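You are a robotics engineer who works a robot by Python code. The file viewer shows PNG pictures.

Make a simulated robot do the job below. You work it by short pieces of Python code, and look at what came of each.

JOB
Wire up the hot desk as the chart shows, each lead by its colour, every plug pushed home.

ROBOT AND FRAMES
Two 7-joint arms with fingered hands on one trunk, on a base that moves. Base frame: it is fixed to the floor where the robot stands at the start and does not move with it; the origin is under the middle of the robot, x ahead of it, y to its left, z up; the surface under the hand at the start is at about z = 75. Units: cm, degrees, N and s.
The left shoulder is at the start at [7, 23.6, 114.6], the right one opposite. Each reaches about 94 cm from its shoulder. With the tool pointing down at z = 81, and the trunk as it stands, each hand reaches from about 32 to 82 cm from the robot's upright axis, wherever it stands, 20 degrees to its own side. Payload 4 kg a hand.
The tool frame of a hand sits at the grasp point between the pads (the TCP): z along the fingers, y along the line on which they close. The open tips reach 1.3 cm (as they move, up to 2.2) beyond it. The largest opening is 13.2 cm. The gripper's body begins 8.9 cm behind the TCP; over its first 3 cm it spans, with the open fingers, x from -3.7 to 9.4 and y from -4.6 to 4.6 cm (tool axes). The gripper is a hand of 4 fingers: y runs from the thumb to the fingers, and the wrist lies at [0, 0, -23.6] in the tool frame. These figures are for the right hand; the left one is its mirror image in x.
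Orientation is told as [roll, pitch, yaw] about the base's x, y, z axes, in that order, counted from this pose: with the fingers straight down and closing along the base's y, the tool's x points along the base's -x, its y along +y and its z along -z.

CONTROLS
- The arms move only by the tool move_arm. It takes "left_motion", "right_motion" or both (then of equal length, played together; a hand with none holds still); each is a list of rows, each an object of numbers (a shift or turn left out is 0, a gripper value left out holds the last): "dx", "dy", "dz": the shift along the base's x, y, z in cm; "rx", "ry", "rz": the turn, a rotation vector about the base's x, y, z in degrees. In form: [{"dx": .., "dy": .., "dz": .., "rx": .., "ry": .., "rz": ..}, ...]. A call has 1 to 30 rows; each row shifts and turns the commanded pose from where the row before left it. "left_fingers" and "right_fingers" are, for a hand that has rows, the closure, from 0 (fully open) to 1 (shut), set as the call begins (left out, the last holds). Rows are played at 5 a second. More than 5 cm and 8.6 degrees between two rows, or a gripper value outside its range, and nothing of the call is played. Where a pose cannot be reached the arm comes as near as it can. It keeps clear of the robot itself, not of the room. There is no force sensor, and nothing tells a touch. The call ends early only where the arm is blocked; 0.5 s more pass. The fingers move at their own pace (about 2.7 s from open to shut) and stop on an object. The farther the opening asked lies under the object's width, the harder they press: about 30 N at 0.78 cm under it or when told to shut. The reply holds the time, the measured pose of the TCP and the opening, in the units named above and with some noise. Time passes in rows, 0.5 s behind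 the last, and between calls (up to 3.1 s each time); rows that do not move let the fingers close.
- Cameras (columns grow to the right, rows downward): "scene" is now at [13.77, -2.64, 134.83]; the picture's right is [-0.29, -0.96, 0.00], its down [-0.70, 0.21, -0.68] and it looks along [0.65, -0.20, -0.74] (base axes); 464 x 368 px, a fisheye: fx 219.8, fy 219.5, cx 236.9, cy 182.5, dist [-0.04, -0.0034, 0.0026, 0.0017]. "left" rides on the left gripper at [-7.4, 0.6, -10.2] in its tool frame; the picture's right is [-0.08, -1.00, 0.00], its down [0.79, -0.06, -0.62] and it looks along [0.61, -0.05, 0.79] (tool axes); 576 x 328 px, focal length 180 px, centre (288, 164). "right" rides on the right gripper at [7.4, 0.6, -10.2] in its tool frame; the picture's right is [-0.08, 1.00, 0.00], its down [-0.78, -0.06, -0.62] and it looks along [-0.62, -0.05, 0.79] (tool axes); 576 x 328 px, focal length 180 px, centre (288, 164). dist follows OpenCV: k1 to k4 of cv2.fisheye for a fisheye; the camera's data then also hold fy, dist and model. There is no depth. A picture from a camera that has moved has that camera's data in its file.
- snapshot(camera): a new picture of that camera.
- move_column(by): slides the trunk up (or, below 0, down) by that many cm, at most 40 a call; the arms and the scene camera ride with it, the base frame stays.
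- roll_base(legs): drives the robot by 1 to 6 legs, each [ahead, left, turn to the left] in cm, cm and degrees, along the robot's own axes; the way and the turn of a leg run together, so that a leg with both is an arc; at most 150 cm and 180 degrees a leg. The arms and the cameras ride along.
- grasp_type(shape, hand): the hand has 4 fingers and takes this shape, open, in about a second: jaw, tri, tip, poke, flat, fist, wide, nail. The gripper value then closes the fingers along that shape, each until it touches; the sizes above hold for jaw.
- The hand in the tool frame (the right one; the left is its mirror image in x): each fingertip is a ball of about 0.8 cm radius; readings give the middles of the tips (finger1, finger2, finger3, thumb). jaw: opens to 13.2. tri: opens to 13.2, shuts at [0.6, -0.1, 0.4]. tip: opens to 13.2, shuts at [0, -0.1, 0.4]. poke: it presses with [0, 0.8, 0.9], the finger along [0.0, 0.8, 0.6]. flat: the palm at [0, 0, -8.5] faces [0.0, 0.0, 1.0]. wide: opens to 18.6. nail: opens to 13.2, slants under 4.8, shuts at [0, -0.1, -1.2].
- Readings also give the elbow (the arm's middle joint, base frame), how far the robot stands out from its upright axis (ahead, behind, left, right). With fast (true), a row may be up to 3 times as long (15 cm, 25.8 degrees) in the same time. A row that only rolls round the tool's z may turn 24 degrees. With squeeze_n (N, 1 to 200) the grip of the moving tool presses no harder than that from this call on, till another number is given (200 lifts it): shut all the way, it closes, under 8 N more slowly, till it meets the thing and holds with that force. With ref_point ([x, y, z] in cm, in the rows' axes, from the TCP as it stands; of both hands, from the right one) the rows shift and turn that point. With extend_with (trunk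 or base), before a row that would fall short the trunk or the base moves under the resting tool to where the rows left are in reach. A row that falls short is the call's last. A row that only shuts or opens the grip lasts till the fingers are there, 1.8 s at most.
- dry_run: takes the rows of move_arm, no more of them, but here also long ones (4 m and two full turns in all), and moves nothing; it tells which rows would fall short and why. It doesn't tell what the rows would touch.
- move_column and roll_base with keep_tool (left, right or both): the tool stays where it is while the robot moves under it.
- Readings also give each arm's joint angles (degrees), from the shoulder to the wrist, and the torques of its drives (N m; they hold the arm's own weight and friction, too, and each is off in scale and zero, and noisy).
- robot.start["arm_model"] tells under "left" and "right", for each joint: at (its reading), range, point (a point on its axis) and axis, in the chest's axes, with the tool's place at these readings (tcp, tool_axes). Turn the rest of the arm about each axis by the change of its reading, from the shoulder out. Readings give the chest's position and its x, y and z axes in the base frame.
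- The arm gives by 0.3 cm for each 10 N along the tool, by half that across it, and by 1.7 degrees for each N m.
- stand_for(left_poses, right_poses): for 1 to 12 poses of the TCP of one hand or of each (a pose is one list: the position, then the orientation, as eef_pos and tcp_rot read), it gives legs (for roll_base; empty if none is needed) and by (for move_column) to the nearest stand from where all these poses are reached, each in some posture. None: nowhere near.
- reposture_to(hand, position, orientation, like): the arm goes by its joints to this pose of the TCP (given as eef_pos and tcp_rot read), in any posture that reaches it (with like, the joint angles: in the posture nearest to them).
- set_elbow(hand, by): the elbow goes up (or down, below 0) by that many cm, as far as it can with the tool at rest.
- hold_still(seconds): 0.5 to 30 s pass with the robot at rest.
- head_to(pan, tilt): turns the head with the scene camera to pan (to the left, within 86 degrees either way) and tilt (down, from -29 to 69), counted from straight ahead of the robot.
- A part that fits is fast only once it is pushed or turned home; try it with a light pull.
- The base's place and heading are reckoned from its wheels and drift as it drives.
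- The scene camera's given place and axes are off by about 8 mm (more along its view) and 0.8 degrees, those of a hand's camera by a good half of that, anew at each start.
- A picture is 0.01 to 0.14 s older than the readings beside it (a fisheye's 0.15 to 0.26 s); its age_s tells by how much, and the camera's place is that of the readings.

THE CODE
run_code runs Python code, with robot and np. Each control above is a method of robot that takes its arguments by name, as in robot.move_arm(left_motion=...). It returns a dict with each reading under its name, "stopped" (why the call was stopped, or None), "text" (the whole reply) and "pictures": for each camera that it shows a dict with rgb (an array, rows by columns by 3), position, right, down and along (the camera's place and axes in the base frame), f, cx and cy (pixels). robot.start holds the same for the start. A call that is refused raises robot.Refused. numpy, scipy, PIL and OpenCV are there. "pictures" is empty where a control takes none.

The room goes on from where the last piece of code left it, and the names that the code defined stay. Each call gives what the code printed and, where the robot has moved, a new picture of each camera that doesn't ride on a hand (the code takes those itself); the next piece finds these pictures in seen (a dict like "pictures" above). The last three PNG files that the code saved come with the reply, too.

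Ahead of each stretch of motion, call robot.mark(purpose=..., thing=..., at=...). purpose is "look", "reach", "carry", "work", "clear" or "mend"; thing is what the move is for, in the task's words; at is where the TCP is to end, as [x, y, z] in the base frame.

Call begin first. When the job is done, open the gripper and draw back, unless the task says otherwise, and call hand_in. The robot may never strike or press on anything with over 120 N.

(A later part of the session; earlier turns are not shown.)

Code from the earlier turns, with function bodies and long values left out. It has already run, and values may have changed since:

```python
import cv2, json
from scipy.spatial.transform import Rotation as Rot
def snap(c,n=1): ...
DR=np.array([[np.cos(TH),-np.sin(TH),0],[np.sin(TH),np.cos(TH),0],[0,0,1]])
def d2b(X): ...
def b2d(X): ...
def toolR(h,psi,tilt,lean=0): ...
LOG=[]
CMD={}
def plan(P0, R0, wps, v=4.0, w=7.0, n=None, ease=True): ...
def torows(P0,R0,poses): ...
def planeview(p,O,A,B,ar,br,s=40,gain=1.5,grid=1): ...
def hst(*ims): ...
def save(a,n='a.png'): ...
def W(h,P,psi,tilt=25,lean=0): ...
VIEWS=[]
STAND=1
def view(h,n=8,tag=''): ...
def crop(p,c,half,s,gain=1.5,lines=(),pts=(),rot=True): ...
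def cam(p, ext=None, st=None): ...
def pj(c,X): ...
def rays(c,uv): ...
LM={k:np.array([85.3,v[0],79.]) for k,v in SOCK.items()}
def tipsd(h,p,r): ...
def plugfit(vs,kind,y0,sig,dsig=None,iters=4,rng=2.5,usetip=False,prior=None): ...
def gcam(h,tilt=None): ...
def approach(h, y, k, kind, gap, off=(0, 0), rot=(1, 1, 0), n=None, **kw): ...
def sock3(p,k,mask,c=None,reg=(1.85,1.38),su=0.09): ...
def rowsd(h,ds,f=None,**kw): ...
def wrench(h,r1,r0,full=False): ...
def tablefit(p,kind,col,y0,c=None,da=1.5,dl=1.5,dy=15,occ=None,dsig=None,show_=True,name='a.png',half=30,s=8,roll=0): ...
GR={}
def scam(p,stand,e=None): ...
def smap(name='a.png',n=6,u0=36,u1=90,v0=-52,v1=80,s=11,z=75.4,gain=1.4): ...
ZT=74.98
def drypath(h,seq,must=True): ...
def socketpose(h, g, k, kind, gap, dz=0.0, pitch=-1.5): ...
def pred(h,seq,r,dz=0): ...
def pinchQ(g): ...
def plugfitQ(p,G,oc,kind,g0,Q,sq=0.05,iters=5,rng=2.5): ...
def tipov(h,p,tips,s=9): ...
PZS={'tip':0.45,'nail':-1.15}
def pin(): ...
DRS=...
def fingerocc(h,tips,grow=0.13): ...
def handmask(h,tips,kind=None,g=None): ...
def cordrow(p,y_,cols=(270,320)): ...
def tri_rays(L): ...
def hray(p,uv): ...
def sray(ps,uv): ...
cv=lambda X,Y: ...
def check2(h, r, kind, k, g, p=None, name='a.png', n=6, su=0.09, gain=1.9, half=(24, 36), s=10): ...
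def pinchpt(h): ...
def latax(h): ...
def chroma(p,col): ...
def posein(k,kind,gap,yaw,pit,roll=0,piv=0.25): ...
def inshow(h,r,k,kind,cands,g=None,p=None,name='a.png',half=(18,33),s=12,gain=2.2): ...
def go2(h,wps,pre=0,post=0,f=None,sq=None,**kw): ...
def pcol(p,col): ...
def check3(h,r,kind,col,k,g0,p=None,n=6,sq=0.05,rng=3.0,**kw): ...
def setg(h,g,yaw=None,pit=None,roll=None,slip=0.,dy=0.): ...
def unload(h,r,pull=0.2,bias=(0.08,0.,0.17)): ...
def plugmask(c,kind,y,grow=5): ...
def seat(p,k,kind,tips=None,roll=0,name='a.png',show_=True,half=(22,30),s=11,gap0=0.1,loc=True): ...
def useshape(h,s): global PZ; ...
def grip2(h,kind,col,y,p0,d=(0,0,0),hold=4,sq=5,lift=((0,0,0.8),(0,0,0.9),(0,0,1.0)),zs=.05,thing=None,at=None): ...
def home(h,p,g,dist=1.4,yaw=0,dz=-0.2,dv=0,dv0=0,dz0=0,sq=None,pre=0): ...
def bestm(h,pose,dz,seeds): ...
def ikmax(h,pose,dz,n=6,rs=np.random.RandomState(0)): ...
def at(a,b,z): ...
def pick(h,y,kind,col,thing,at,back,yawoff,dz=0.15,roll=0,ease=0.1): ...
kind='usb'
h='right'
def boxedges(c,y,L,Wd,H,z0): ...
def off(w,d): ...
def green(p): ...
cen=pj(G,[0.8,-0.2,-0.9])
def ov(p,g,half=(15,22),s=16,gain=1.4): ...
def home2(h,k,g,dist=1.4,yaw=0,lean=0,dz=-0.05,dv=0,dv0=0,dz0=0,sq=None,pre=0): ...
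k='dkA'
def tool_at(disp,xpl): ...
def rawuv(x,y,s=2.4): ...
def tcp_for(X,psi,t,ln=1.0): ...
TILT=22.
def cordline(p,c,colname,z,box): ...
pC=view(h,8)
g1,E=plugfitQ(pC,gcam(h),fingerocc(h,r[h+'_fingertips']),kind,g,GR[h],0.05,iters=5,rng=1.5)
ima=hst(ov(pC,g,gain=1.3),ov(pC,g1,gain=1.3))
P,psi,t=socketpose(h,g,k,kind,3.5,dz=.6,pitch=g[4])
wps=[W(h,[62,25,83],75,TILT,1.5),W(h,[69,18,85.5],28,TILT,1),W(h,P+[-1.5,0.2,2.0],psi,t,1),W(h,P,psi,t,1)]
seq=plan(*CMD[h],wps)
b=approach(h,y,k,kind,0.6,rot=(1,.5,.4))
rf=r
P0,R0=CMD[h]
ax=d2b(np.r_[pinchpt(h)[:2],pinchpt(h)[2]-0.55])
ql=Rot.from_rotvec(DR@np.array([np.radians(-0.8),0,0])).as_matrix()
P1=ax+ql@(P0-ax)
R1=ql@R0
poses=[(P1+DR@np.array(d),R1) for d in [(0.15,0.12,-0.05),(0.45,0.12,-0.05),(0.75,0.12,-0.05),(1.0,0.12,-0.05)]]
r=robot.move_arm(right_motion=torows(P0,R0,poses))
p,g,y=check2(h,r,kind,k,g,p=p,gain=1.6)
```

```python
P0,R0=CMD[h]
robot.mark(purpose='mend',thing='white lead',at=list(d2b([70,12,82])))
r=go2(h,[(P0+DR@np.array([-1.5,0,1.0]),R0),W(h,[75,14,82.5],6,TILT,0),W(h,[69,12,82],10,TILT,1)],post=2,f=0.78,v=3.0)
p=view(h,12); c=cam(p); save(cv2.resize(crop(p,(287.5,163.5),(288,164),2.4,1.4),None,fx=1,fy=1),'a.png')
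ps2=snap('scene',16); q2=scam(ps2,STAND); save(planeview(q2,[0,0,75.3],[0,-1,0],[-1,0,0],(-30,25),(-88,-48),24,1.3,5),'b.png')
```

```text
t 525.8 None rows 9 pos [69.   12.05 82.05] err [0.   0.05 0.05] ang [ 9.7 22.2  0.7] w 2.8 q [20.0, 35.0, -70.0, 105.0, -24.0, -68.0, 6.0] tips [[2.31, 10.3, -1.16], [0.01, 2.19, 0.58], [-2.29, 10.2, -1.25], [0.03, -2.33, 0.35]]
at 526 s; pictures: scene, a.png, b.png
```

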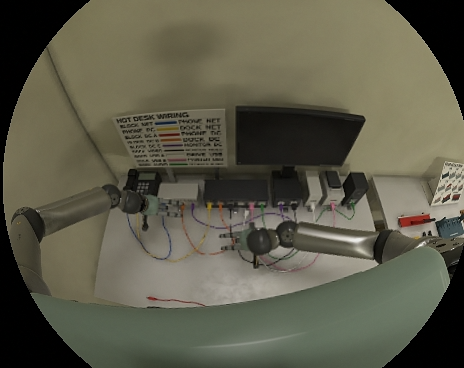

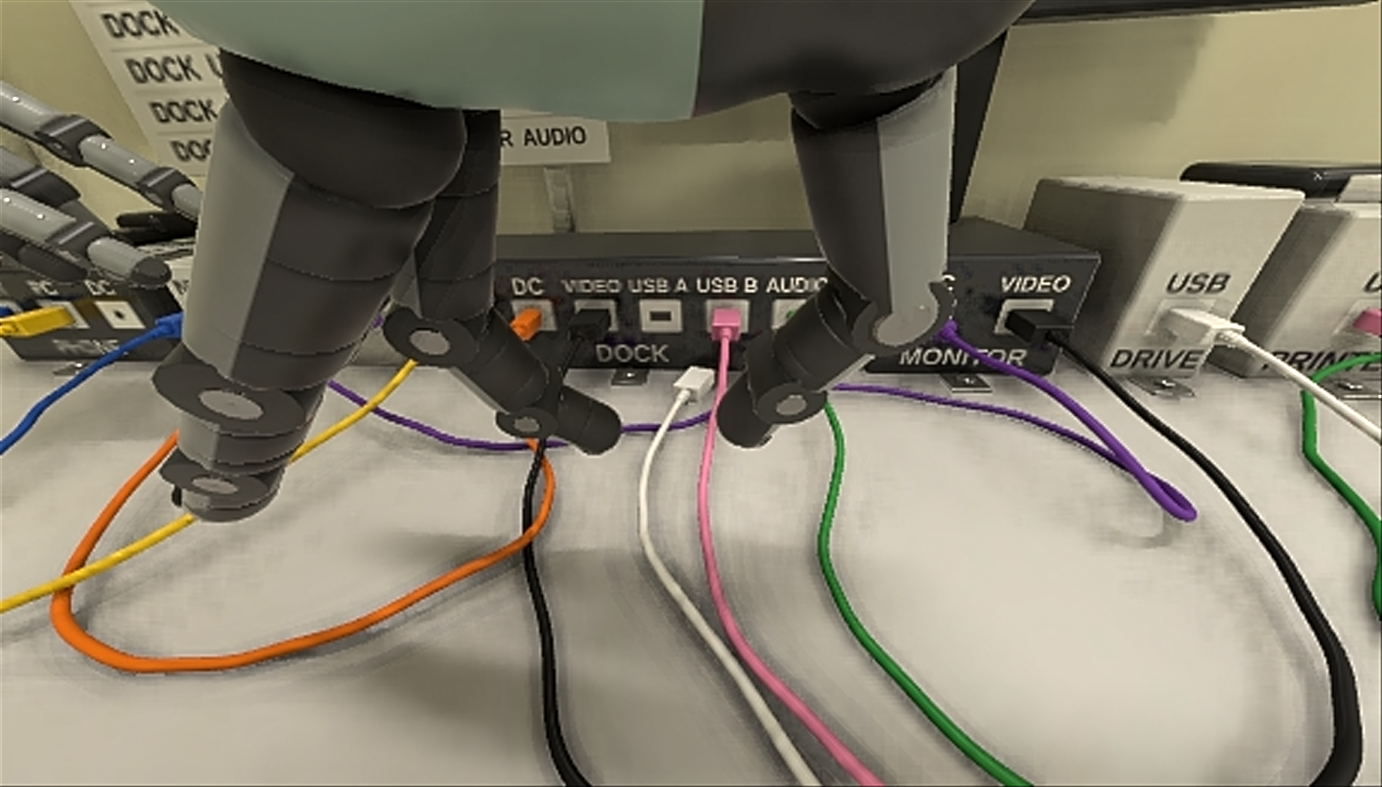

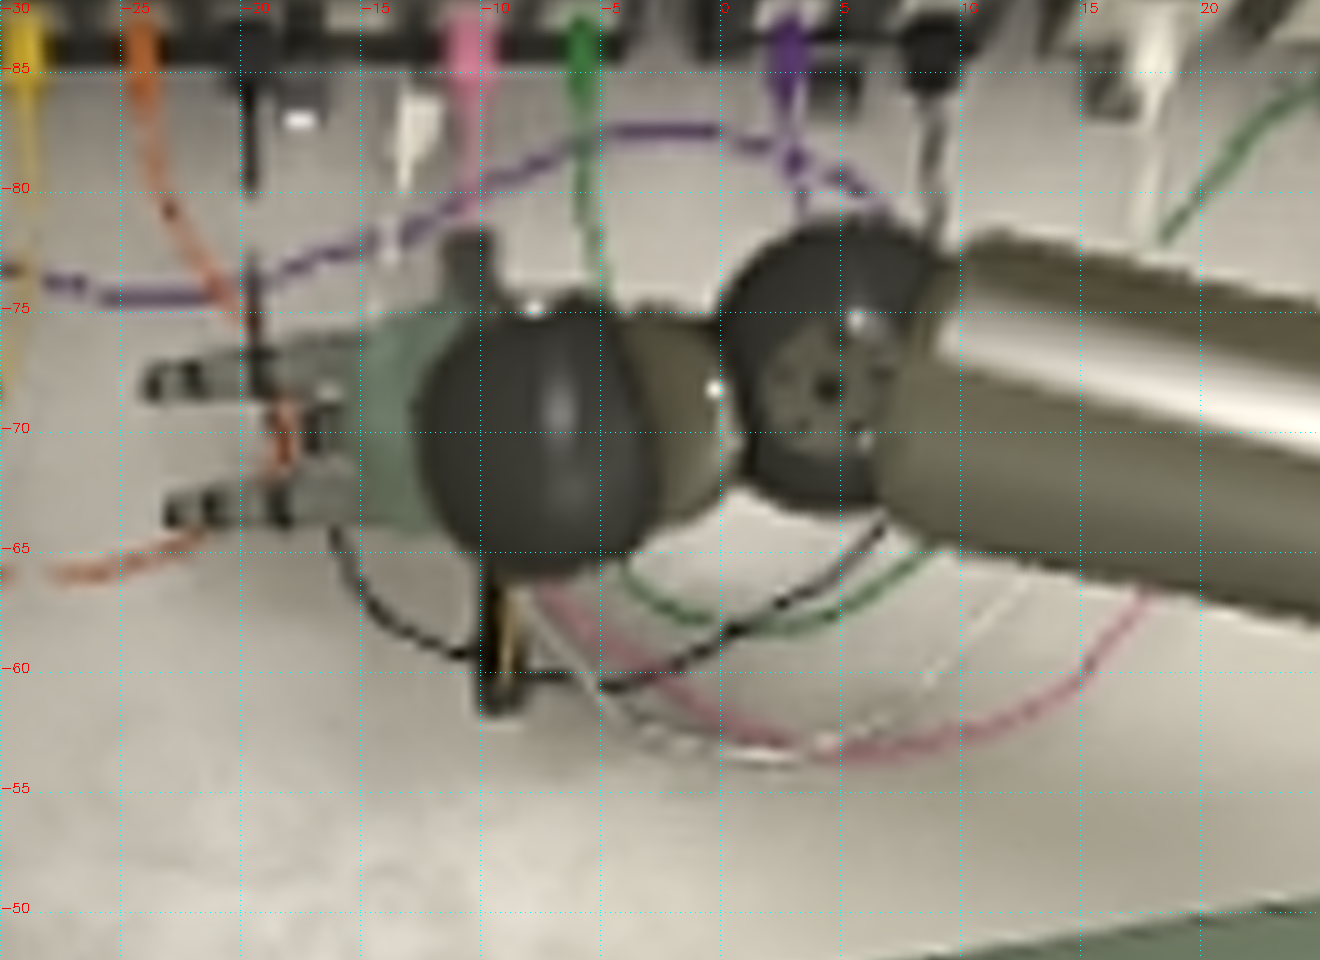

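```python
nl=[(i,x['clock'],x['right_grip_width'],x['right_fingertips'],b2d(x['right_eef_pos']).round(1).tolist()) for i,x in enumerate(LOG) if x['right_fingertips'][1][2]<-0.3]
for x in nl[:40]: print(x)
print(PZS,DRS)
print([ (i,v.get('h'),round(v.get('clock',0),1) if 'clock' in v else None) for i,v in enumerate(VIEWS)][:3], list(VIEWS[0].keys()))
```

```text
(67, 150.6, 2.35, [[2.25, 9.9, -1.0], [0.05, 1.91, -1.09], [-2.3, 10.3, -1.2], [-0.02, -2.22, -1.33]], [74.2, 1.2, 84.4])
(75, 166.4, 2.09, [[2.3, 9.67, -0.68], [0.02, 1.91, -1.13], [-2.32, 10.09, -1.1], [-0.02, -1.94, -1.17]], [74.2, 3.8, 80.9])
(76, 168.1, 2.08, [[2.34, 10.08, -1.05], [0.02, 1.91, -1.13], [-2.32, 10.09, -1.1], [-0.02, -1.94, -1.17]], [74.5, 4.7, 74.9])
(77, 169.1, 2.19, [[2.34, 10.08, -1.05], [-0.05, 1.73, -1.14], [-2.32, 10.09, -1.1], [0.04, -1.98, -1.34]], [74.7, 4.6, 74.8])
(78, 170.7, 0.88, [[2.37, 9.85, -0.94], [0.02, 0.99, -1.14], [-2.35, 9.71, -0.75], [0.01, -1.43, -1.28]], [74.3, 4.6, 74.5])
(79, 171.9, 0.87, [[2.31, 8.33, 0.05], [0.02, 0.99, -1.14], [-2.33, 8.36, 0.1], [0.01, -1.43, -1.28]], [74.7, 4.5, 77.7])
(80, 175.6, 0.0, [[2.31, 9.63, -0.65], [-0.01, 0.47, -1.05], [-2.26, 9.62, -0.75], [0.01, -0.92, -1.12]], [62.0, 42.1, 83.8])
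(81, 182.9, 2.39, [[2.27, 10.21, -1.2], [0.02, 2.01, -1.14], [-2.35, 10.27, -1.29], [-0.02, -2.17, -1.36]], [71.1, -41.8, 84.4])
(82, 184.4, 2.18, [[2.32, 10.37, -1.35], [-0.04, 1.78, -1.12], [-2.35, 10.27, -1.29], [0.03, -2.09, -1.28]], [71.5, -47.1, 74.6])
(83, 185.9, 0.0, [[2.32, 10.37, -1.35], [-0.02, 0.62, -0.97], [-2.35, 10.27, -1.29], [0.01, -1.11, -1.22]], [71.4, -46.8, 74.9])
(84, 187.7, 0.0, [[2.29, 7.79, 0.42], [-0.01, 0.45, -1.1], [-2.28, 7.8, 0.39], [-0.01, -1.09, -1.34]], [71.3, -48.5, 82.0])
(85, 190.8, 0.0, [[2.24, 7.81, 0.27], [-0.01, 0.45, -1.1], [-2.28, 7.8, 0.39], [-0.01, -1.09, -1.34]], [72.2, -33.5, 76.1])
(86, 193.5, 2.32, [[2.35, 10.21, -1.18], [-0.02, 2.0, -1.11], [-2.32, 10.11, -1.08], [-0.01, -2.05, -1.27]], [74.1, -38.4, 79.6])
(87, 198.5, 2.34, [[2.35, 10.21, -1.18], [-0.02, 2.0, -1.11], [-2.32, 10.11, -1.08], [-0.05, -2.18, -1.34]], [72.7, -46.5, 79.1])
(88, 199.9, 2.41, [[2.35, 10.21, -1.18], [-0.01, 1.89, -1.08], [-2.32, 10.11, -1.08], [-0.05, -2.18, -1.34]], [72.1, -46.5, 74.7])
(89, 201.6, 0.9, [[2.26, 9.14, -0.37], [-0.02, 1.01, -1.18], [-2.29, 9.16, -0.31], [-0.03, -1.43, -1.33]], [72.0, -46.6, 74.7])
(90, 202.9, 0.77, [[2.3, 8.35, 0.12], [-0.03, 0.96, -1.13], [-2.29, 8.22, 0.09], [-0.03, -1.43, -1.33]], [72.2, -45.1, 77.7])
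(91, 208.7, 0.76, [[2.3, 8.35, 0.12], [-0.03, 0.96, -1.13], [-2.29, 8.22, 0.09], [-0.03, -1.43, -1.33]], [78.4, -37.2, 78.0])
(92, 209.8, 0.76, [[2.3, 8.35, 0.12], [-0.03, 0.96, -1.13], [-2.29, 8.22, 0.09], [-0.03, -1.43, -1.33]], [81.4, -37.1, 77.6])
(93, 211.2, 0.77, [[2.3, 8.35, 0.12], [-0.03, 0.96, -1.13], [-2.29, 8.22, 0.09], [-0.03, -1.43, -1.33]], [82.8, -37.2, 77.8])
(94, 212.1, 0.7, [[2.34, 7.81, 0.4], [0.02, 0.9, -1.18], [-2.25, 7.78, 0.34], [-0.03, -1.43, -1.33]], [83.2, -37.3, 78.5])
(95, 212.9, 0.5, [[2.36, 7.75, 0.25], [-0.02, 0.99, -1.1], [-2.28, 7.96, 0.27], [0.03, -1.51, -1.2]], [83.1, -37.2, 78.6])
(96, 214.6, 0.56, [[2.36, 7.75, 0.25], [-0.02, 0.99, -1.1], [-2.32, 7.83, 0.34], [-0.02, -1.4, -1.3]], [84.0, -37.3, 78.0])
(97, 215.2, 0.56, [[2.36, 7.75, 0.25], [-0.02, 0.99, -1.1], [-2.32, 7.83, 0.34], [-0.06, -1.41, -1.31]], [84.1, -37.2, 78.0])
(98, 217.3, 0.46, [[2.29, 8.05, 0.14], [-0.02, 0.99, -1.1], [-2.31, 8.07, 0.29], [0.0, -1.39, -1.22]], [80.4, -37.5, 75.7])
(99, 218.1, 0.45, [[2.28, 7.94, 0.27], [0.0, 0.93, -1.04], [-2.31, 8.0, 0.23], [0.01, -1.52, -1.25]], [80.5, -37.5, 75.7])
(100, 219.2, 1.94, [[2.3, 10.29, -1.28], [0.0, 1.81, -1.15], [-2.26, 10.17, -1.21], [0.02, -2.0, -1.21]], [80.2, -37.3, 75.0])
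(101, 220.0, 1.99, [[2.3, 10.29, -1.28], [-0.04, 1.66, -1.12], [-2.25, 10.12, -1.12], [0.03, -1.86, -1.31]], [79.3, -37.7, 74.6])
(102, 221.6, 0.93, [[2.24, 9.96, -1.0], [0.03, 1.06, -1.18], [-2.35, 9.76, -0.74], [0.02, -1.49, -1.33]], [79.1, -37.7, 74.7])
(103, 222.9, 0.76, [[2.34, 8.78, -0.1], [0.02, 0.99, -1.09], [-2.24, 9.14, -0.25], [-0.02, -1.55, -1.19]], [78.9, -37.3, 76.8])
(104, 224.6, 0.56, [[2.29, 7.71, 0.35], [-0.08, 0.98, -1.14], [-2.23, 8.0, 0.34], [-0.05, -1.35, -1.27]], [80.9, -37.2, 78.1])
(105, 225.5, 0.56, [[2.29, 7.71, 0.35], [-0.08, 0.98, -1.14], [-2.24, 7.75, 0.29], [-0.05, -1.35, -1.27]], [81.6, -37.3, 77.9])
(106, 226.3, 0.56, [[2.29, 7.71, 0.35], [-0.08, 0.98, -1.14], [-2.24, 7.75, 0.29], [-0.05, -1.35, -1.27]], [82.5, -37.3, 77.8])
(107, 227.3, 0.51, [[2.29, 7.71, 0.35], [-0.08, 0.98, -1.14], [-2.24, 7.75, 0.29], [-0.05, -1.35, -1.27]], [82.6, -37.4, 78.2])
(108, 228.7, 0.51, [[2.29, 7.71, 0.35], [-0.01, 0.83, -1.2], [-2.24, 7.75, 0.29], [0.0, -1.28, -1.2]], [83.0, -37.4, 78.3])
(109, 230.1, 0.55, [[2.29, 7.71, 0.35], [-0.01, 0.83, -1.2], [-2.3, 7.78, 0.43], [-0.03, -1.24, -1.36]], [83.7, -37.2, 78.2])
(110, 230.8, 0.55, [[2.29, 7.71, 0.35], [0.01, 1.01, -1.22], [-2.33, 7.76, 0.44], [-0.03, -1.24, -1.36]], [83.6, -37.2, 78.2])
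(111, 233.4, 2.7, [[2.3, 9.72, -0.87], [-0.01, 2.07, -1.14], [-2.21, 10.13, -1.19], [0.05, -2.29, -1.18]], [81.3, -37.2, 81.5])
(125, 258.8, 2.03, [[2.27, 10.29, -1.26], [0.02, 1.77, -1.1], [-2.25, 10.11, -1.09], [0.02, -1.98, -1.32]], [65.4, 21.2, 79.9])
(126, 260.7, 2.03, [[2.27, 10.29, -1.26], [-0.08, 1.69, -1.11], [-2.25, 10.11, -1.09], [0.03, -1.88, -1.25]], [64.4, 21.3, 74.6])
{'tip': 0.45, 'nail': -1.15} {'tip': ([0, 1.9, -1.3], [0, -1.3, -1.6], [0, 3.6, -4.3], [0, -3.0, -4.3]), 'nail': ([0, 2.3, -0.6], [0, -2.0, -0.8], [0, 4.2, -3.0], [0, -3.9, -3.0])}
[(0, 'left', None), (1, 'right', None), (2, 'left', None)] ['position', 'right', 'down', 'along', 'f', 'cx', 'cy', 'age_s', 'rgb', 'h', 'stand', 'tag', 'fixed', '_R']
at 526 s; pictures: none, as the robot has not moved
```

```python
c=sock3(p,k,handmask(h,r[h+'_fingertips']))
def pt(x_,y_,z): 
    d=rays(c,rawuv(x_,y_)); return (c[0]+d*(z-c[0][2])/d[2]).round(2)
for nm,xy,z in [('boot',(683,400),75.5),('w',(666,427),75.55),('w',(654,447),75.45),('w',(646,470),75.35),('w',(642,500),75.2),('w',(644,535),75.2),('w',(662,575),75.2),('purple',(620,430),75.2),('purple',(700,418),75.2),('purple',(560,444),75.2),('pink',(708,470),76.5),('pink',(704,510),75.8),('black',(532,480),76.3),('black',(528,520),75.7)]: print(nm,pt(*xy,z))
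yf,d,E,q_=plugfit([(p,c,fingerocc(h,r[h+'_fingertips']))],kind,np.array([84.0,12.3,ZT+.53,-15,0,0.]),[1,1,0,8,0,0],None,iters=7,rng=3); print(yf.round(2),q_)
# red R plug from the picture taken over the pink right plug
v_=VIEWS[177]; yr=tablefit(v_,'dc','red',[43,-5.5,0,-90,0,0],da=2,dl=2,dy=20,name='b.png')
r0=LOG[-1]
for P_,ps_ in [([43,-3,77.8],93),([43,49,77.8],93),([43,-3,77.8],-87)]: print(P_,ps_,ikmax('right',W('right',P_,ps_,22),0,n=6))
save(crop(p,rawuv(660,450),(40,45),9,1.3),'a.png')
```

```text
sock3 dkA cam shift [-0.    0.08  0.03] [105. -78. -87.] res 6.2 hole px 31
boot [80.65 13.23 75.5 ]
w [77.6  13.84 75.55]
w [75.88 14.23 75.45]
w [74.14 14.33 75.35]
w [72.24 14.18 75.2 ]
w [70.24 13.7  75.2 ]
w [68.39 12.67 75.2 ]
purple [77.69 16.51 75.2 ]
purple [79.14 12.07 75.2 ]
purple [76.21 19.49 75.2 ]
pink [72.94 11.21 76.5 ]
pink [71.2  11.28 75.8 ]
black [72.05 19.04 76.3 ]
black [70.27 18.58 75.7 ]
[ 83.9   12.17  75.51 -20.16   0.     0.  ] (37, 0.199)
   on table [ 43.29  -5.68  75.56 -89.89   0.     0.  ] (87, 0.127) 
[43, -3, 77.8] 93 (30, [12.0, 66.0, -97.0, 114.0, -2.0, -26.0, -79.0], [46.0, -36.0, 126.0])
[43, 49, 77.8] 93 (7, [21.0, -16.0, -91.0, 59.0, -27.0, -49.0, -55.0], [48.0, 7.0, 112.0])
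[43, -3, 77.8] -87 (21, [-15.0, 34.0, -54.0, 110.0, -40.0, -94.0, 107.0], [35.0, -25.0, 113.0])
at 526 s; pictures: b.png, a.png
```

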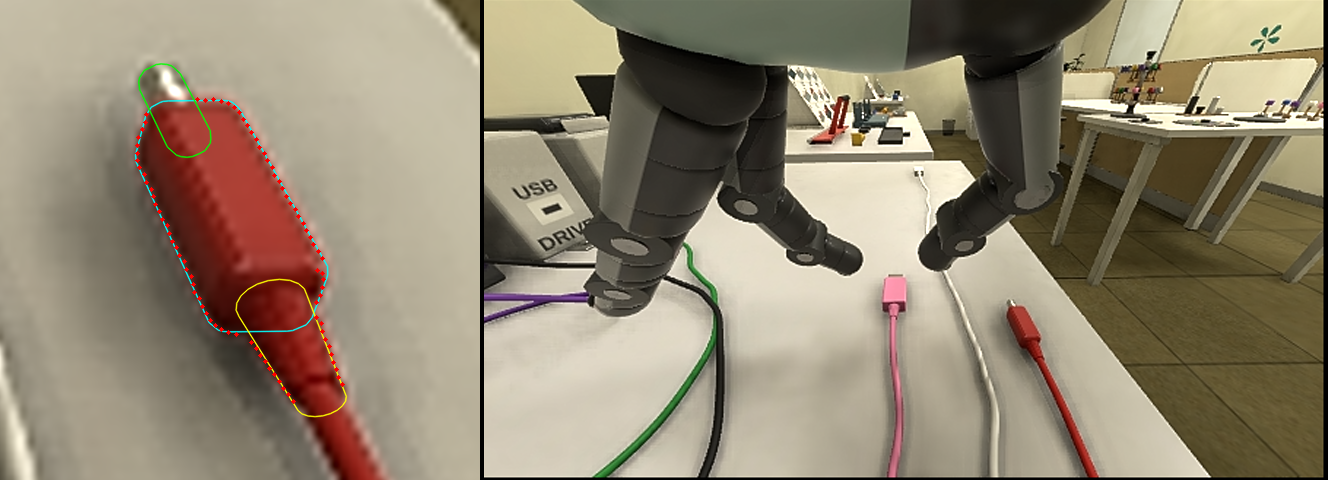

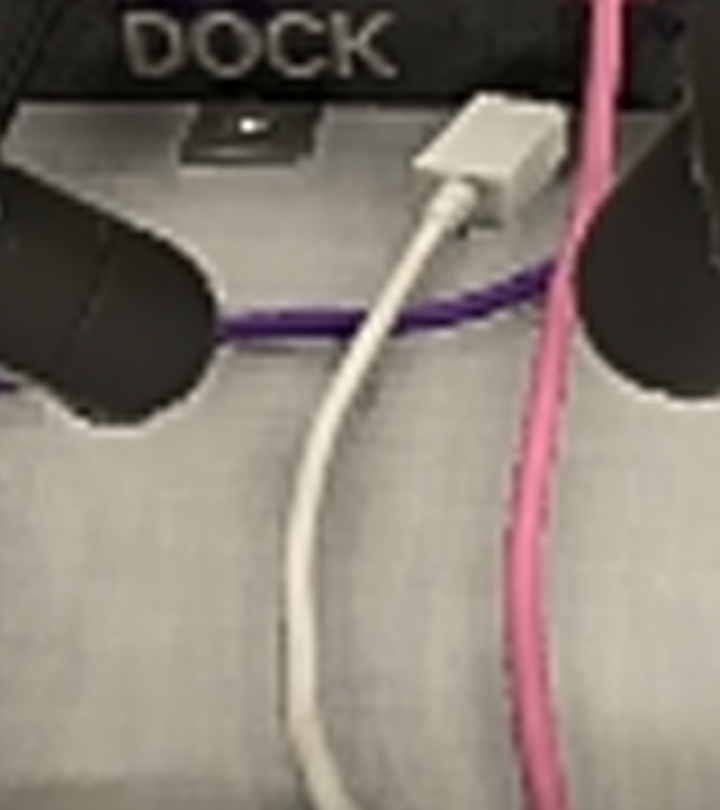

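```python
robot.mark(purpose='mend',thing='white lead',at=list(d2b([75,14.3,74.7])))
r=robot.grasp_type(shape='nail',hand=h); LOG.append(r); useshape(h,'nail'); TILT=3.; G=gcam(h)
psi=-6.; Xc=np.array([75.2,14.3,75.8]); Rg=toolR(h,psi,TILT,0); Pg=Xc-Rg@np.array([0,-0.1,-1.15]); print(Pg.round(2))
wps=[W(h,[72,13.3,81.5],2,12,0),W(h,Pg+[-0.3,0,3.6],psi,TILT,0)]
seq=plan(*CMD[h],wps+[W(h,Pg,psi,TILT,0)]); drypath(h,seq)
r=go2(h,[wps[0],W(h,Pg+[-0.3,0,6.0],psi,TILT,0)],post=6,f=0.865,v=1.5,w=4)
r=go2(h,[wps[1]],post=1,v=1.5); rf=r
pb=view(h,10); cb=cam(pb); print(tipsd(h,pb,r).round(2))
save(crop(pb,pj(gcam(h),[0,0,-1.5]),(90,60),6,1.4,[],[(u_,(255,0,0)) for u_ in pj(cb,np.array([[75.2,14.3,75.4],[77.6,13.84,75.55],[72.24,14.18,75.2]]))]),'a.png')
```

```text
[75.27 14.39 74.65]
every row is in reach
t 529.6 None rows 14 pos [75.1  14.29 80.71] err [ 0.13 -0.1   0.06] ang [-6.1  3.1 -0.2] w 1.97 q [16.0, 6.0, -26.0, 76.0, -66.0, -79.0, 14.0] tips [[2.31, 10.3, -1.16], [0.06, 1.55, -1.11], [-2.29, 10.2, -1.25], [-0.02, -1.94, -1.25]]
t 530.9 None rows 5 pos [74.78 14.25 78.3 ] err [-0.19 -0.14  0.05] ang [-6.1  3.1 -0.2] w 1.85 q [17.0, 9.0, -32.0, 73.0, -58.0, -73.0, 12.0] tips [[2.31, 10.3, -1.16], [0.04, 1.68, -1.11], [-2.29, 10.2, -1.25], [-0.04, -1.83, -1.19]]
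[[73.6  24.83 79.23]
 [74.92 16.02 79.32]
 [78.15 24.24 79.56]
 [74.62 12.52 79.41]]
at 531 s; pictures: scene, a.png
```

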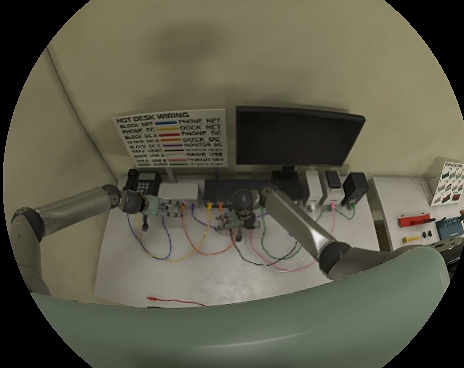

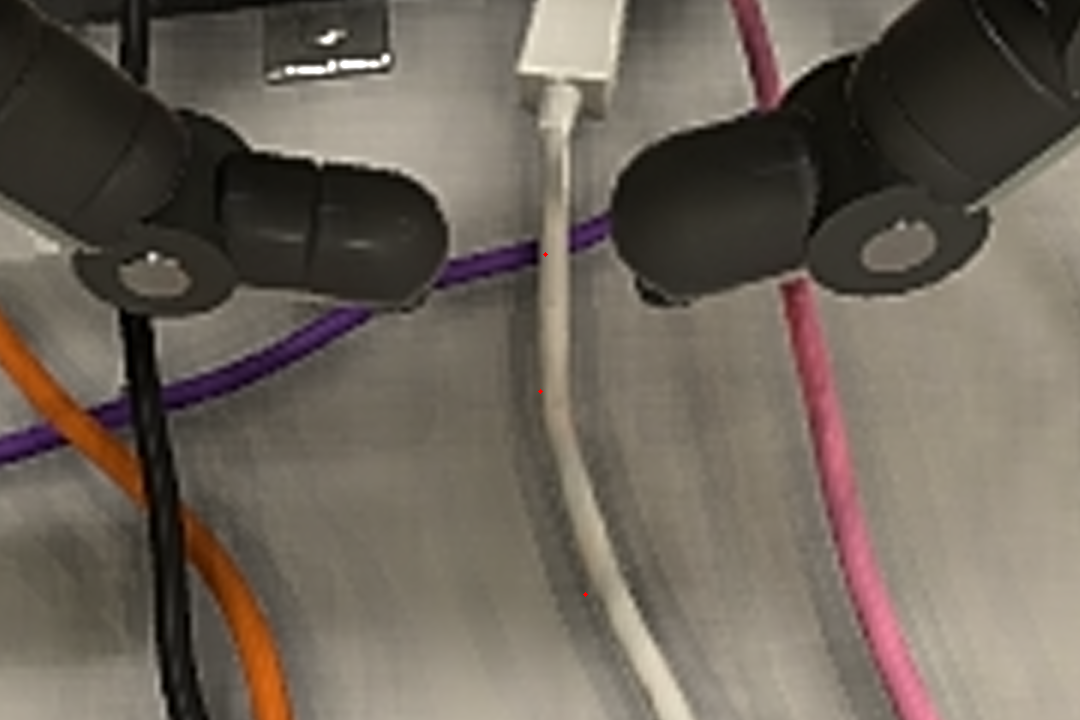

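```python
dz_=74.35-b2d(CMD[h][0])[2]
r=rowsd(h,[(0.4,-0.1,dz_*.25),(0.3,-0.05,dz_*.3),(0,0,dz_*.25),(0,0,dz_*.2),(0,0,0)]); F=wrench(h,r,rf)
pb=view(h,8); print(tipsd(h,pb,r).round(2)); save(crop(pb,pj(gcam(h),[0,0,1.0]),(90,50),6,1.7),'a.png')
```

```text
t 532.4 None pos [75.73 14.14 74.61] err [ 0.06 -0.1   0.26] ang [-6.   3.2 -0. ] w 1.84 tips [[2.31, 10.23, -1.22], [0.04, 1.68, -1.11], [-2.39, 10.06, -1.15], [0.07, -1.8, -1.27]] tq [11.36, 2.12, 3.29, 3.78, 0.3, -0.45, -0.03]
   push force (desk) [ 1.1 -1.5 -5.3] res [-0.1  -0.3   0.66 -0.1  -0.01 -0.01  0.12]
[[74.28 24.48 75.61]
 [75.62 15.73 75.62]
 [78.93 23.81 75.8 ]
 [75.21 12.28 75.78]]
at 532 s; pictures: scene, a.png
```

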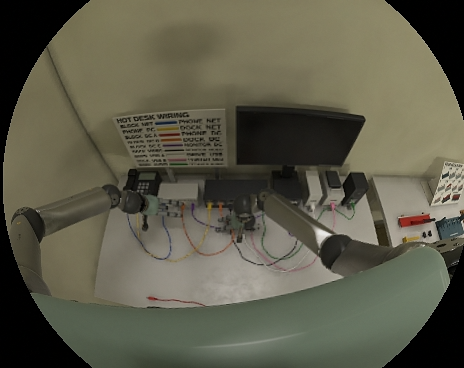

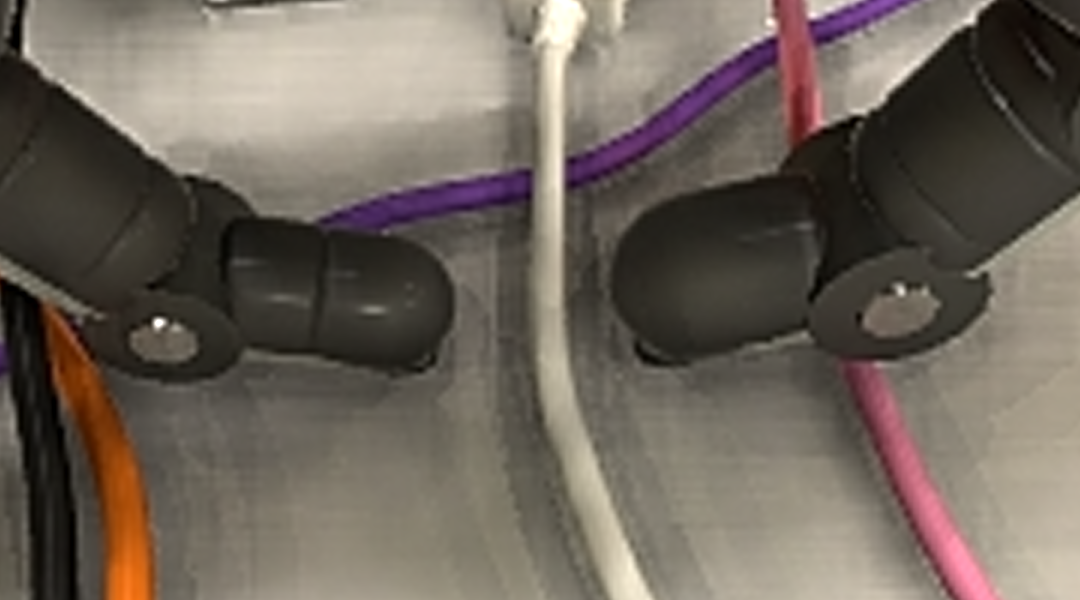

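```python
r=rowsd(h,[(0,-0.1,0.05)]+[(0,0,0)]*5,f=1.0,squeeze_n=4)
p1=view(h,4); im1=crop(p1,pj(gcam(h),[0,0,1.0]),(50,40),7,1.7)
r=rowsd(h,[(0,0,0.6),(0,0,0.7),(0,0,0.8),(0,0,0.8),(0,0,0)])
p1=view(h,6); save(hst(im1,crop(p1,pj(gcam(h),[0,0,1.0]),(50,40),7,1.7)),'a.png')
```

```text
t 534.2 None pos [75.79 14.11 74.61] err [ 0.12 -0.03  0.21] ang [-6.1  3.3  0.2] w 0.04 tips [[2.31, 10.23, -1.22], [-0.03, 0.59, -1.06], [-2.28, 9.88, -0.88], [-0.02, -1.05, -1.32]] tq [10.82, 1.93, 2.98, 3.86, 0.33, -0.3, -0.12]
t 535.9 None pos [75.68 14.01 77.25] err [ 0.01 -0.14 -0.05] ang [-6.   3.1 -0.1] w 0.0 tips [[2.28, 9.38, -0.48], [-0.03, 0.59, -1.06], [-2.3, 8.97, -0.15], [-0.02, -1.05, -1.32]] tq [14.31, -0.44, 3.64, 5.93, 0.25, -0.04, -0.04]
at 536 s; pictures: scene, a.png
```

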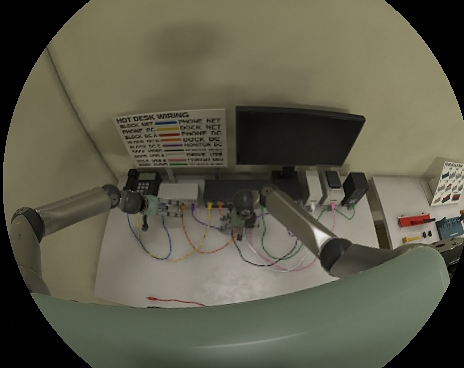

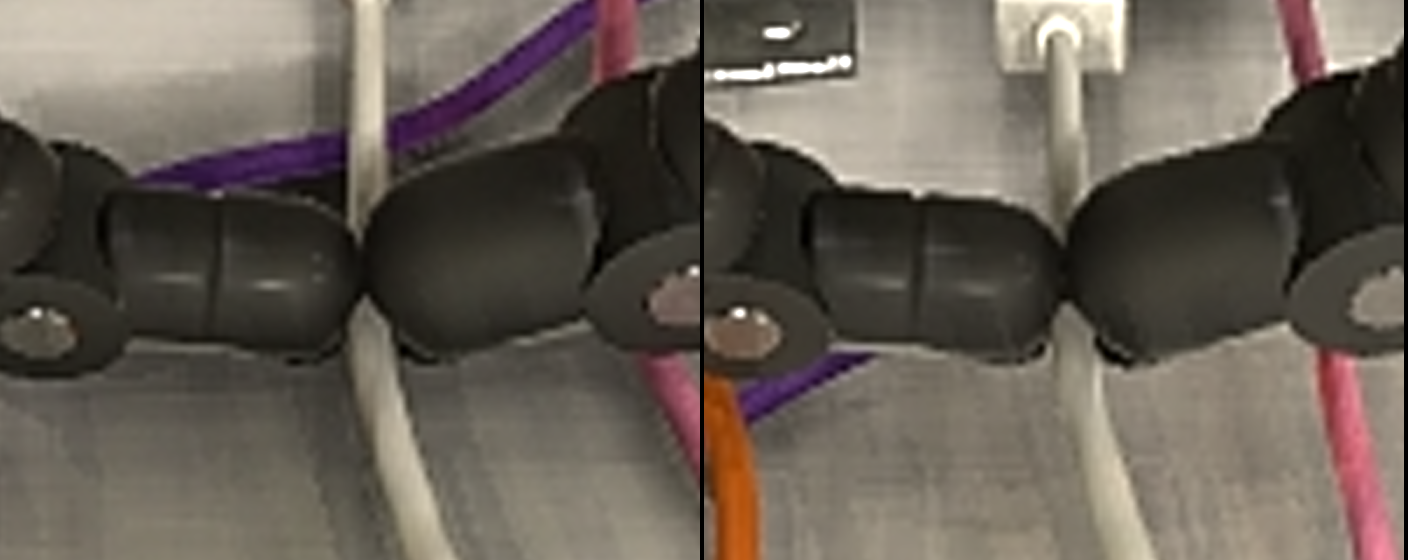

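```python
robot.mark(purpose='mend',thing='white lead',at=list(d2b([50,-3,76])))
wps=[W(h,[75.2,14.2,82],-6,6,0),W(h,[73,13.8,87],0,12,0)]
wps1=[W(h,[62,8,88],42,12,0),W(h,[50,3,86.5],86,10,0)]
wps2=[W(h,[50,2,83],88,8,0),W(h,[50,-1,79.5],88,6,0),W(h,[50,-3.5,76.3],88,5,0)]
seq=plan(*CMD[h],wps+wps1+wps2,v=3); drypath(h,seq[:30]); pred(h,seq[::4]+[seq[-1]],r)
r=go2(h,wps,v=1.8,post=1)
p=view(h,4); save(crop(p,(287.5,140),(130,110),4,1.3),'a.png')
```

```text
every row is in reach
   [76. 14. 78.] [ 18.   9. -33.  72. -57. -72.  11.] err 0.0 margin 27.0 elbow [ 52.  -9. 111.]
   [72. 13. 87.] [  5.   4. -18.  97. -81. -89.  13.] err 0.0 margin 3.0 elbow [ 44.  -7. 109.]
   [65.  9. 88.] [-12.  -2.  -2. 113. -84. -88. -28.] err 0.0 margin 0.0 elbow [ 34.  -6. 108.]
   [56.  6. 88.] [-28. -14.  13. 124. -84. -85. -74.] err 0.0 margin 0.0 elbow [ 24.  -1. 111.]
   [50.  3. 86.] [ -35.  -21.   23.  126.  -84.  -84. -114.] err 0.0 margin 0.0 elbow [ 20.   2. 114.]
   [50. -3. 77.] [ -38.   20.   -6.  112.  -40.  -64. -115.] err 0.0 margin 28.0 elbow [ 23. -21. 115.]
   [50. -3. 76.] [ -37.   21.   -7.  111.  -38.  -63. -116.] err 0.0 margin 29.0 elbow [ 23. -21. 115.]
t 537.8 None rows 9 pos [73.06 13.64 87.17] err [ 0.06 -0.16  0.17] ang [-0.2 12.2 -0.1] w 0.0 q [4.0, 4.0, -20.0, 98.0, -69.0, -90.0, 8.0] tips [[2.28, 9.38, -0.48], [-0.03, 0.59, -1.06], [-2.3, 9.08, -0.18], [-0.02, -1.05, -1.32]]
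at 539 s; pictures: scene, a.png
```

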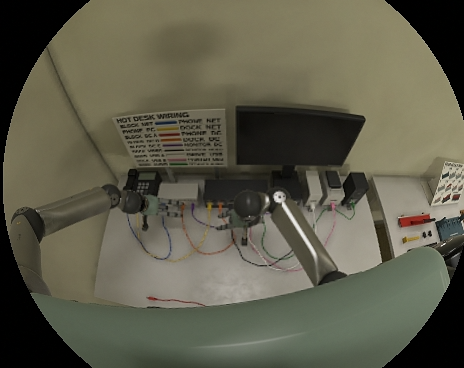

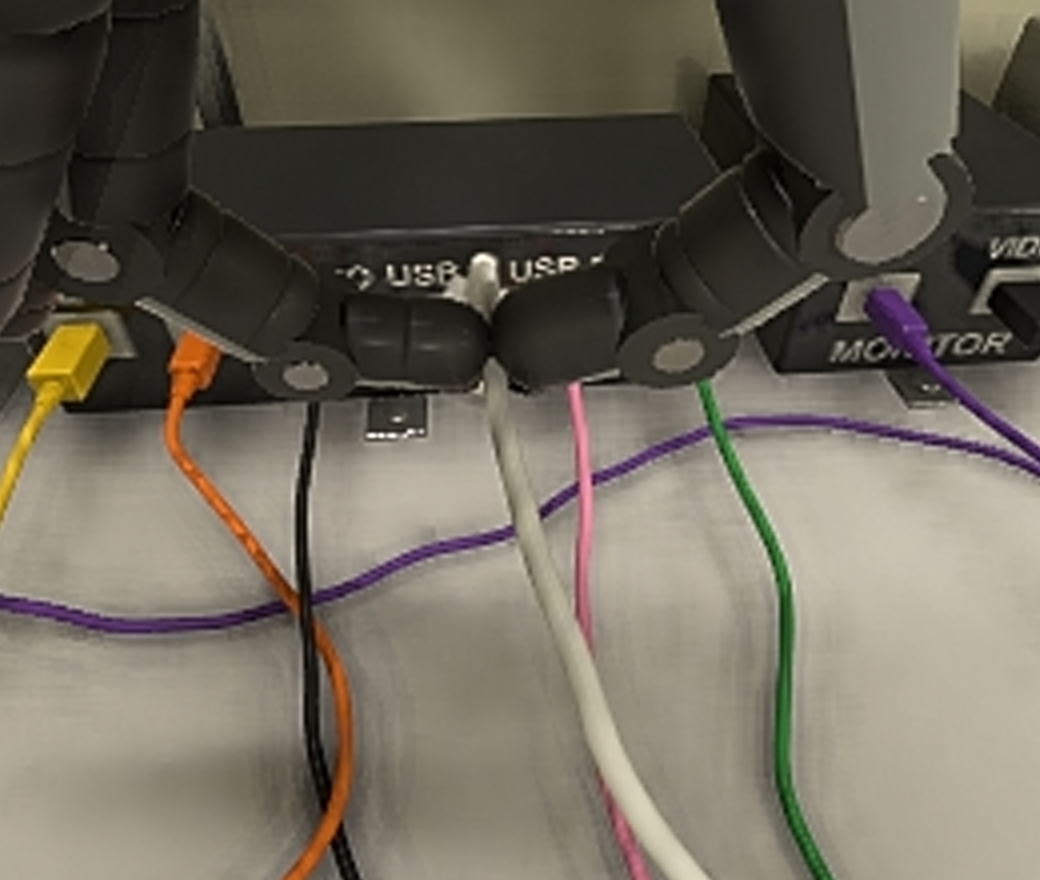

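```python
r=robot.set_elbow(hand=h,by=11); LOG.append(r); print(r['stopped'],r['clock'],np.round(r[h+'_joint angles']),b2d(r[h+'_eef_pos']).round(2))
wps1=[W(h,[62,7,86.5],42,12,0),W(h,[50.5,1,84],86,10,0)]
wps2=[W(h,[50.3,-0.5,80.5],88,7,0),W(h,[50.2,-3,76.6],88,5,0)]
seq=plan(*CMD[h],wps1+wps2,v=3); drypath(h,seq); pred(h,seq[::4]+[seq[-1]],r)
r=go2(h,wps1,v=2.6,w=6,post=1)
p=view(h,4); ima=crop(p,(287.5,150),(90,100),4,1.3)
r=go2(h,wps2,v=1.6,post=1)
p=view(h,6); save(hst(ima,crop(p,(287.5,150),(90,100),4,1.3)),'a.png'); ps=smap('b.png')
```

```text
None 539.9 [  5.   4. -20.  98. -69. -90.   8.] [73.09 13.65 87.14]
every row is in reach
   [72. 13. 87.] [  4.   5. -19.  98. -71. -89.   6.] err 0.0 margin 13.0 elbow [ 44.  -8. 108.]
   [65.  9. 87.] [ -8.   8. -11. 111. -83. -82. -14.] err 0.0 margin 1.0 elbow [ 37. -11. 108.]
   [58.  5. 86.] [-19.  20. -12. 120. -80. -70. -37.] err 0.0 margin 4.0 elbow [ 32. -19. 111.]
   [51.  1. 84.] [-28.  33. -17. 124. -65. -61. -68.] err 0.0 margin 19.0 elbow [ 30. -27. 115.]
   [50. -3. 77.] [-28.  38. -24. 111. -40. -57. -91.] err 0.0 margin 33.0 elbow [ 31. -28. 116.]
   [50. -3. 77.] [-28.  38. -24. 111. -40. -57. -91.] err 0.0 margin 33.0 elbow [ 31. -28. 116.]
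t 543.9 None rows 17 pos [50.58  1.01 84.21] err [0.08 0.01 0.21] ang [85.7  9.9  0. ] w 0.0 q [-32.0, 25.0, -8.0, 124.0, -70.0, -64.0, -76.0] tips [[2.28, 9.38, -0.48], [-0.03, 0.59, -1.06], [-2.3, 9.08, -0.18], [-0.02, -1.05, -1.32]]
t 547.2 None rows 8 pos [50.11 -3.03 76.67] err [-0.09 -0.03  0.07] ang [87.9  5.1 -0.1] w 0.0 q [-32.0, 32.0, -18.0, 112.0, -40.0, -60.0, -98.0] tips [[2.28, 9.38, -0.48], [-0.03, 0.59, -1.06], [-2.3, 9.08, -0.18], [-0.02, -1.05, -1.32]]
at 547 s; pictures: scene, a.png, b.png
```

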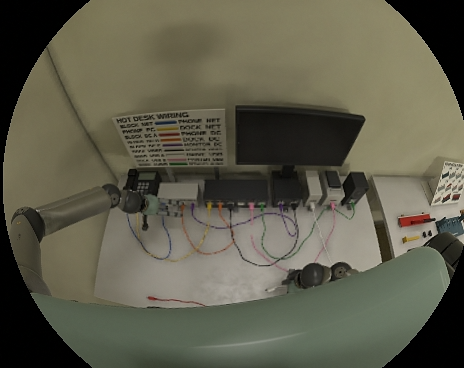

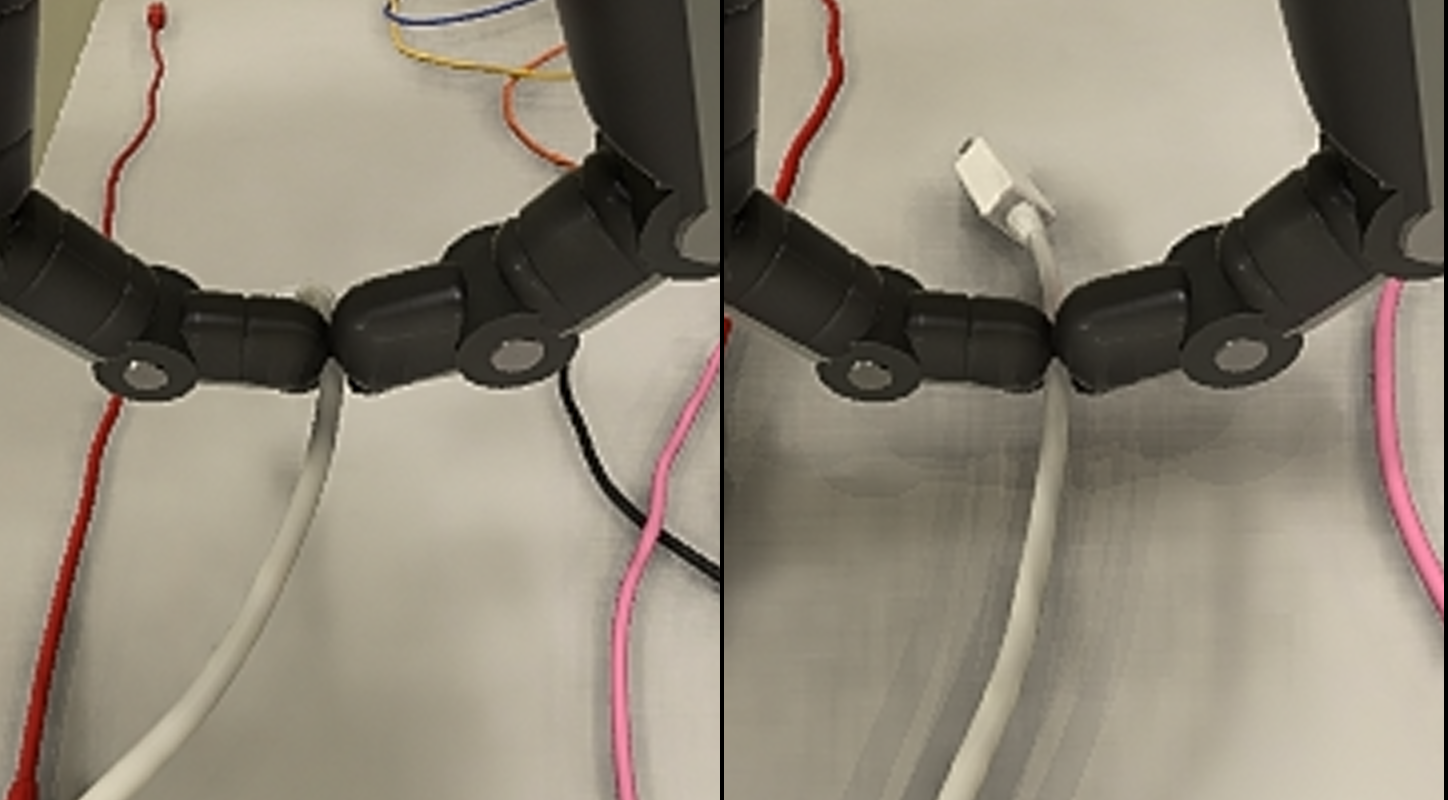

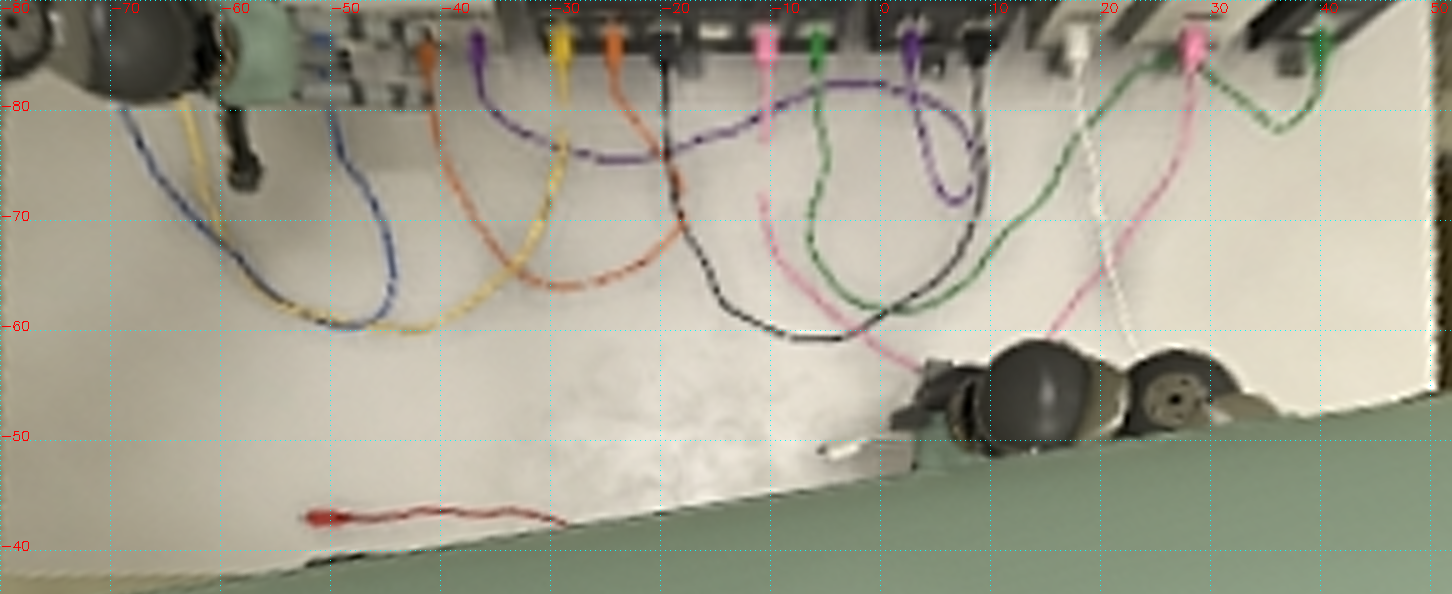

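```python
r=go2(h,[W(h,[50.2,-3.6,75.3],88,3,0)],n=2,post=0)
r=go2(h,[W(h,[50.2,-3.6,76.0],88,4,0),W(h,[50,-3,81],92,12,0)],pre=2,post=1,f=0.76,v=2)
p=view(h,8); c=cam(p); save(hst(crop(p,pj(c,np.array([49.3,3,75.5])),(30,30),10,1.2),cv2.resize(crop(p,(287.5,163.5),(288,164),1.6,1.2),None,fx=1,fy=1)),'a.png')
```

```text
t 548.2 None rows 2 pos [50.1  -3.46 75.39] err [-0.1   0.14  0.09] ang [87.9  2.8  0.1] w 0.0 q [-31.0, 33.0, -21.0, 110.0, -36.0, -61.0, -100.0] tips [[2.28, 9.38, -0.48], [-0.03, 0.59, -1.06], [-2.3, 9.08, -0.18], [-0.02, -1.05, -1.32]]
t 550.8 None rows 8 pos [49.97 -3.03 80.8 ] err [-0.03 -0.03 -0.2 ] ang [91.8 11.9  0.1] w 3.13 q [-35.0, 35.0, -10.0, 119.0, -56.0, -52.0, -90.0] tips [[2.29, 10.2, -1.21], [-0.02, 2.4, -1.1], [-2.24, 10.23, -1.14], [0.02, -2.58, -1.14]]
at 551 s; pictures: scene, a.png
```

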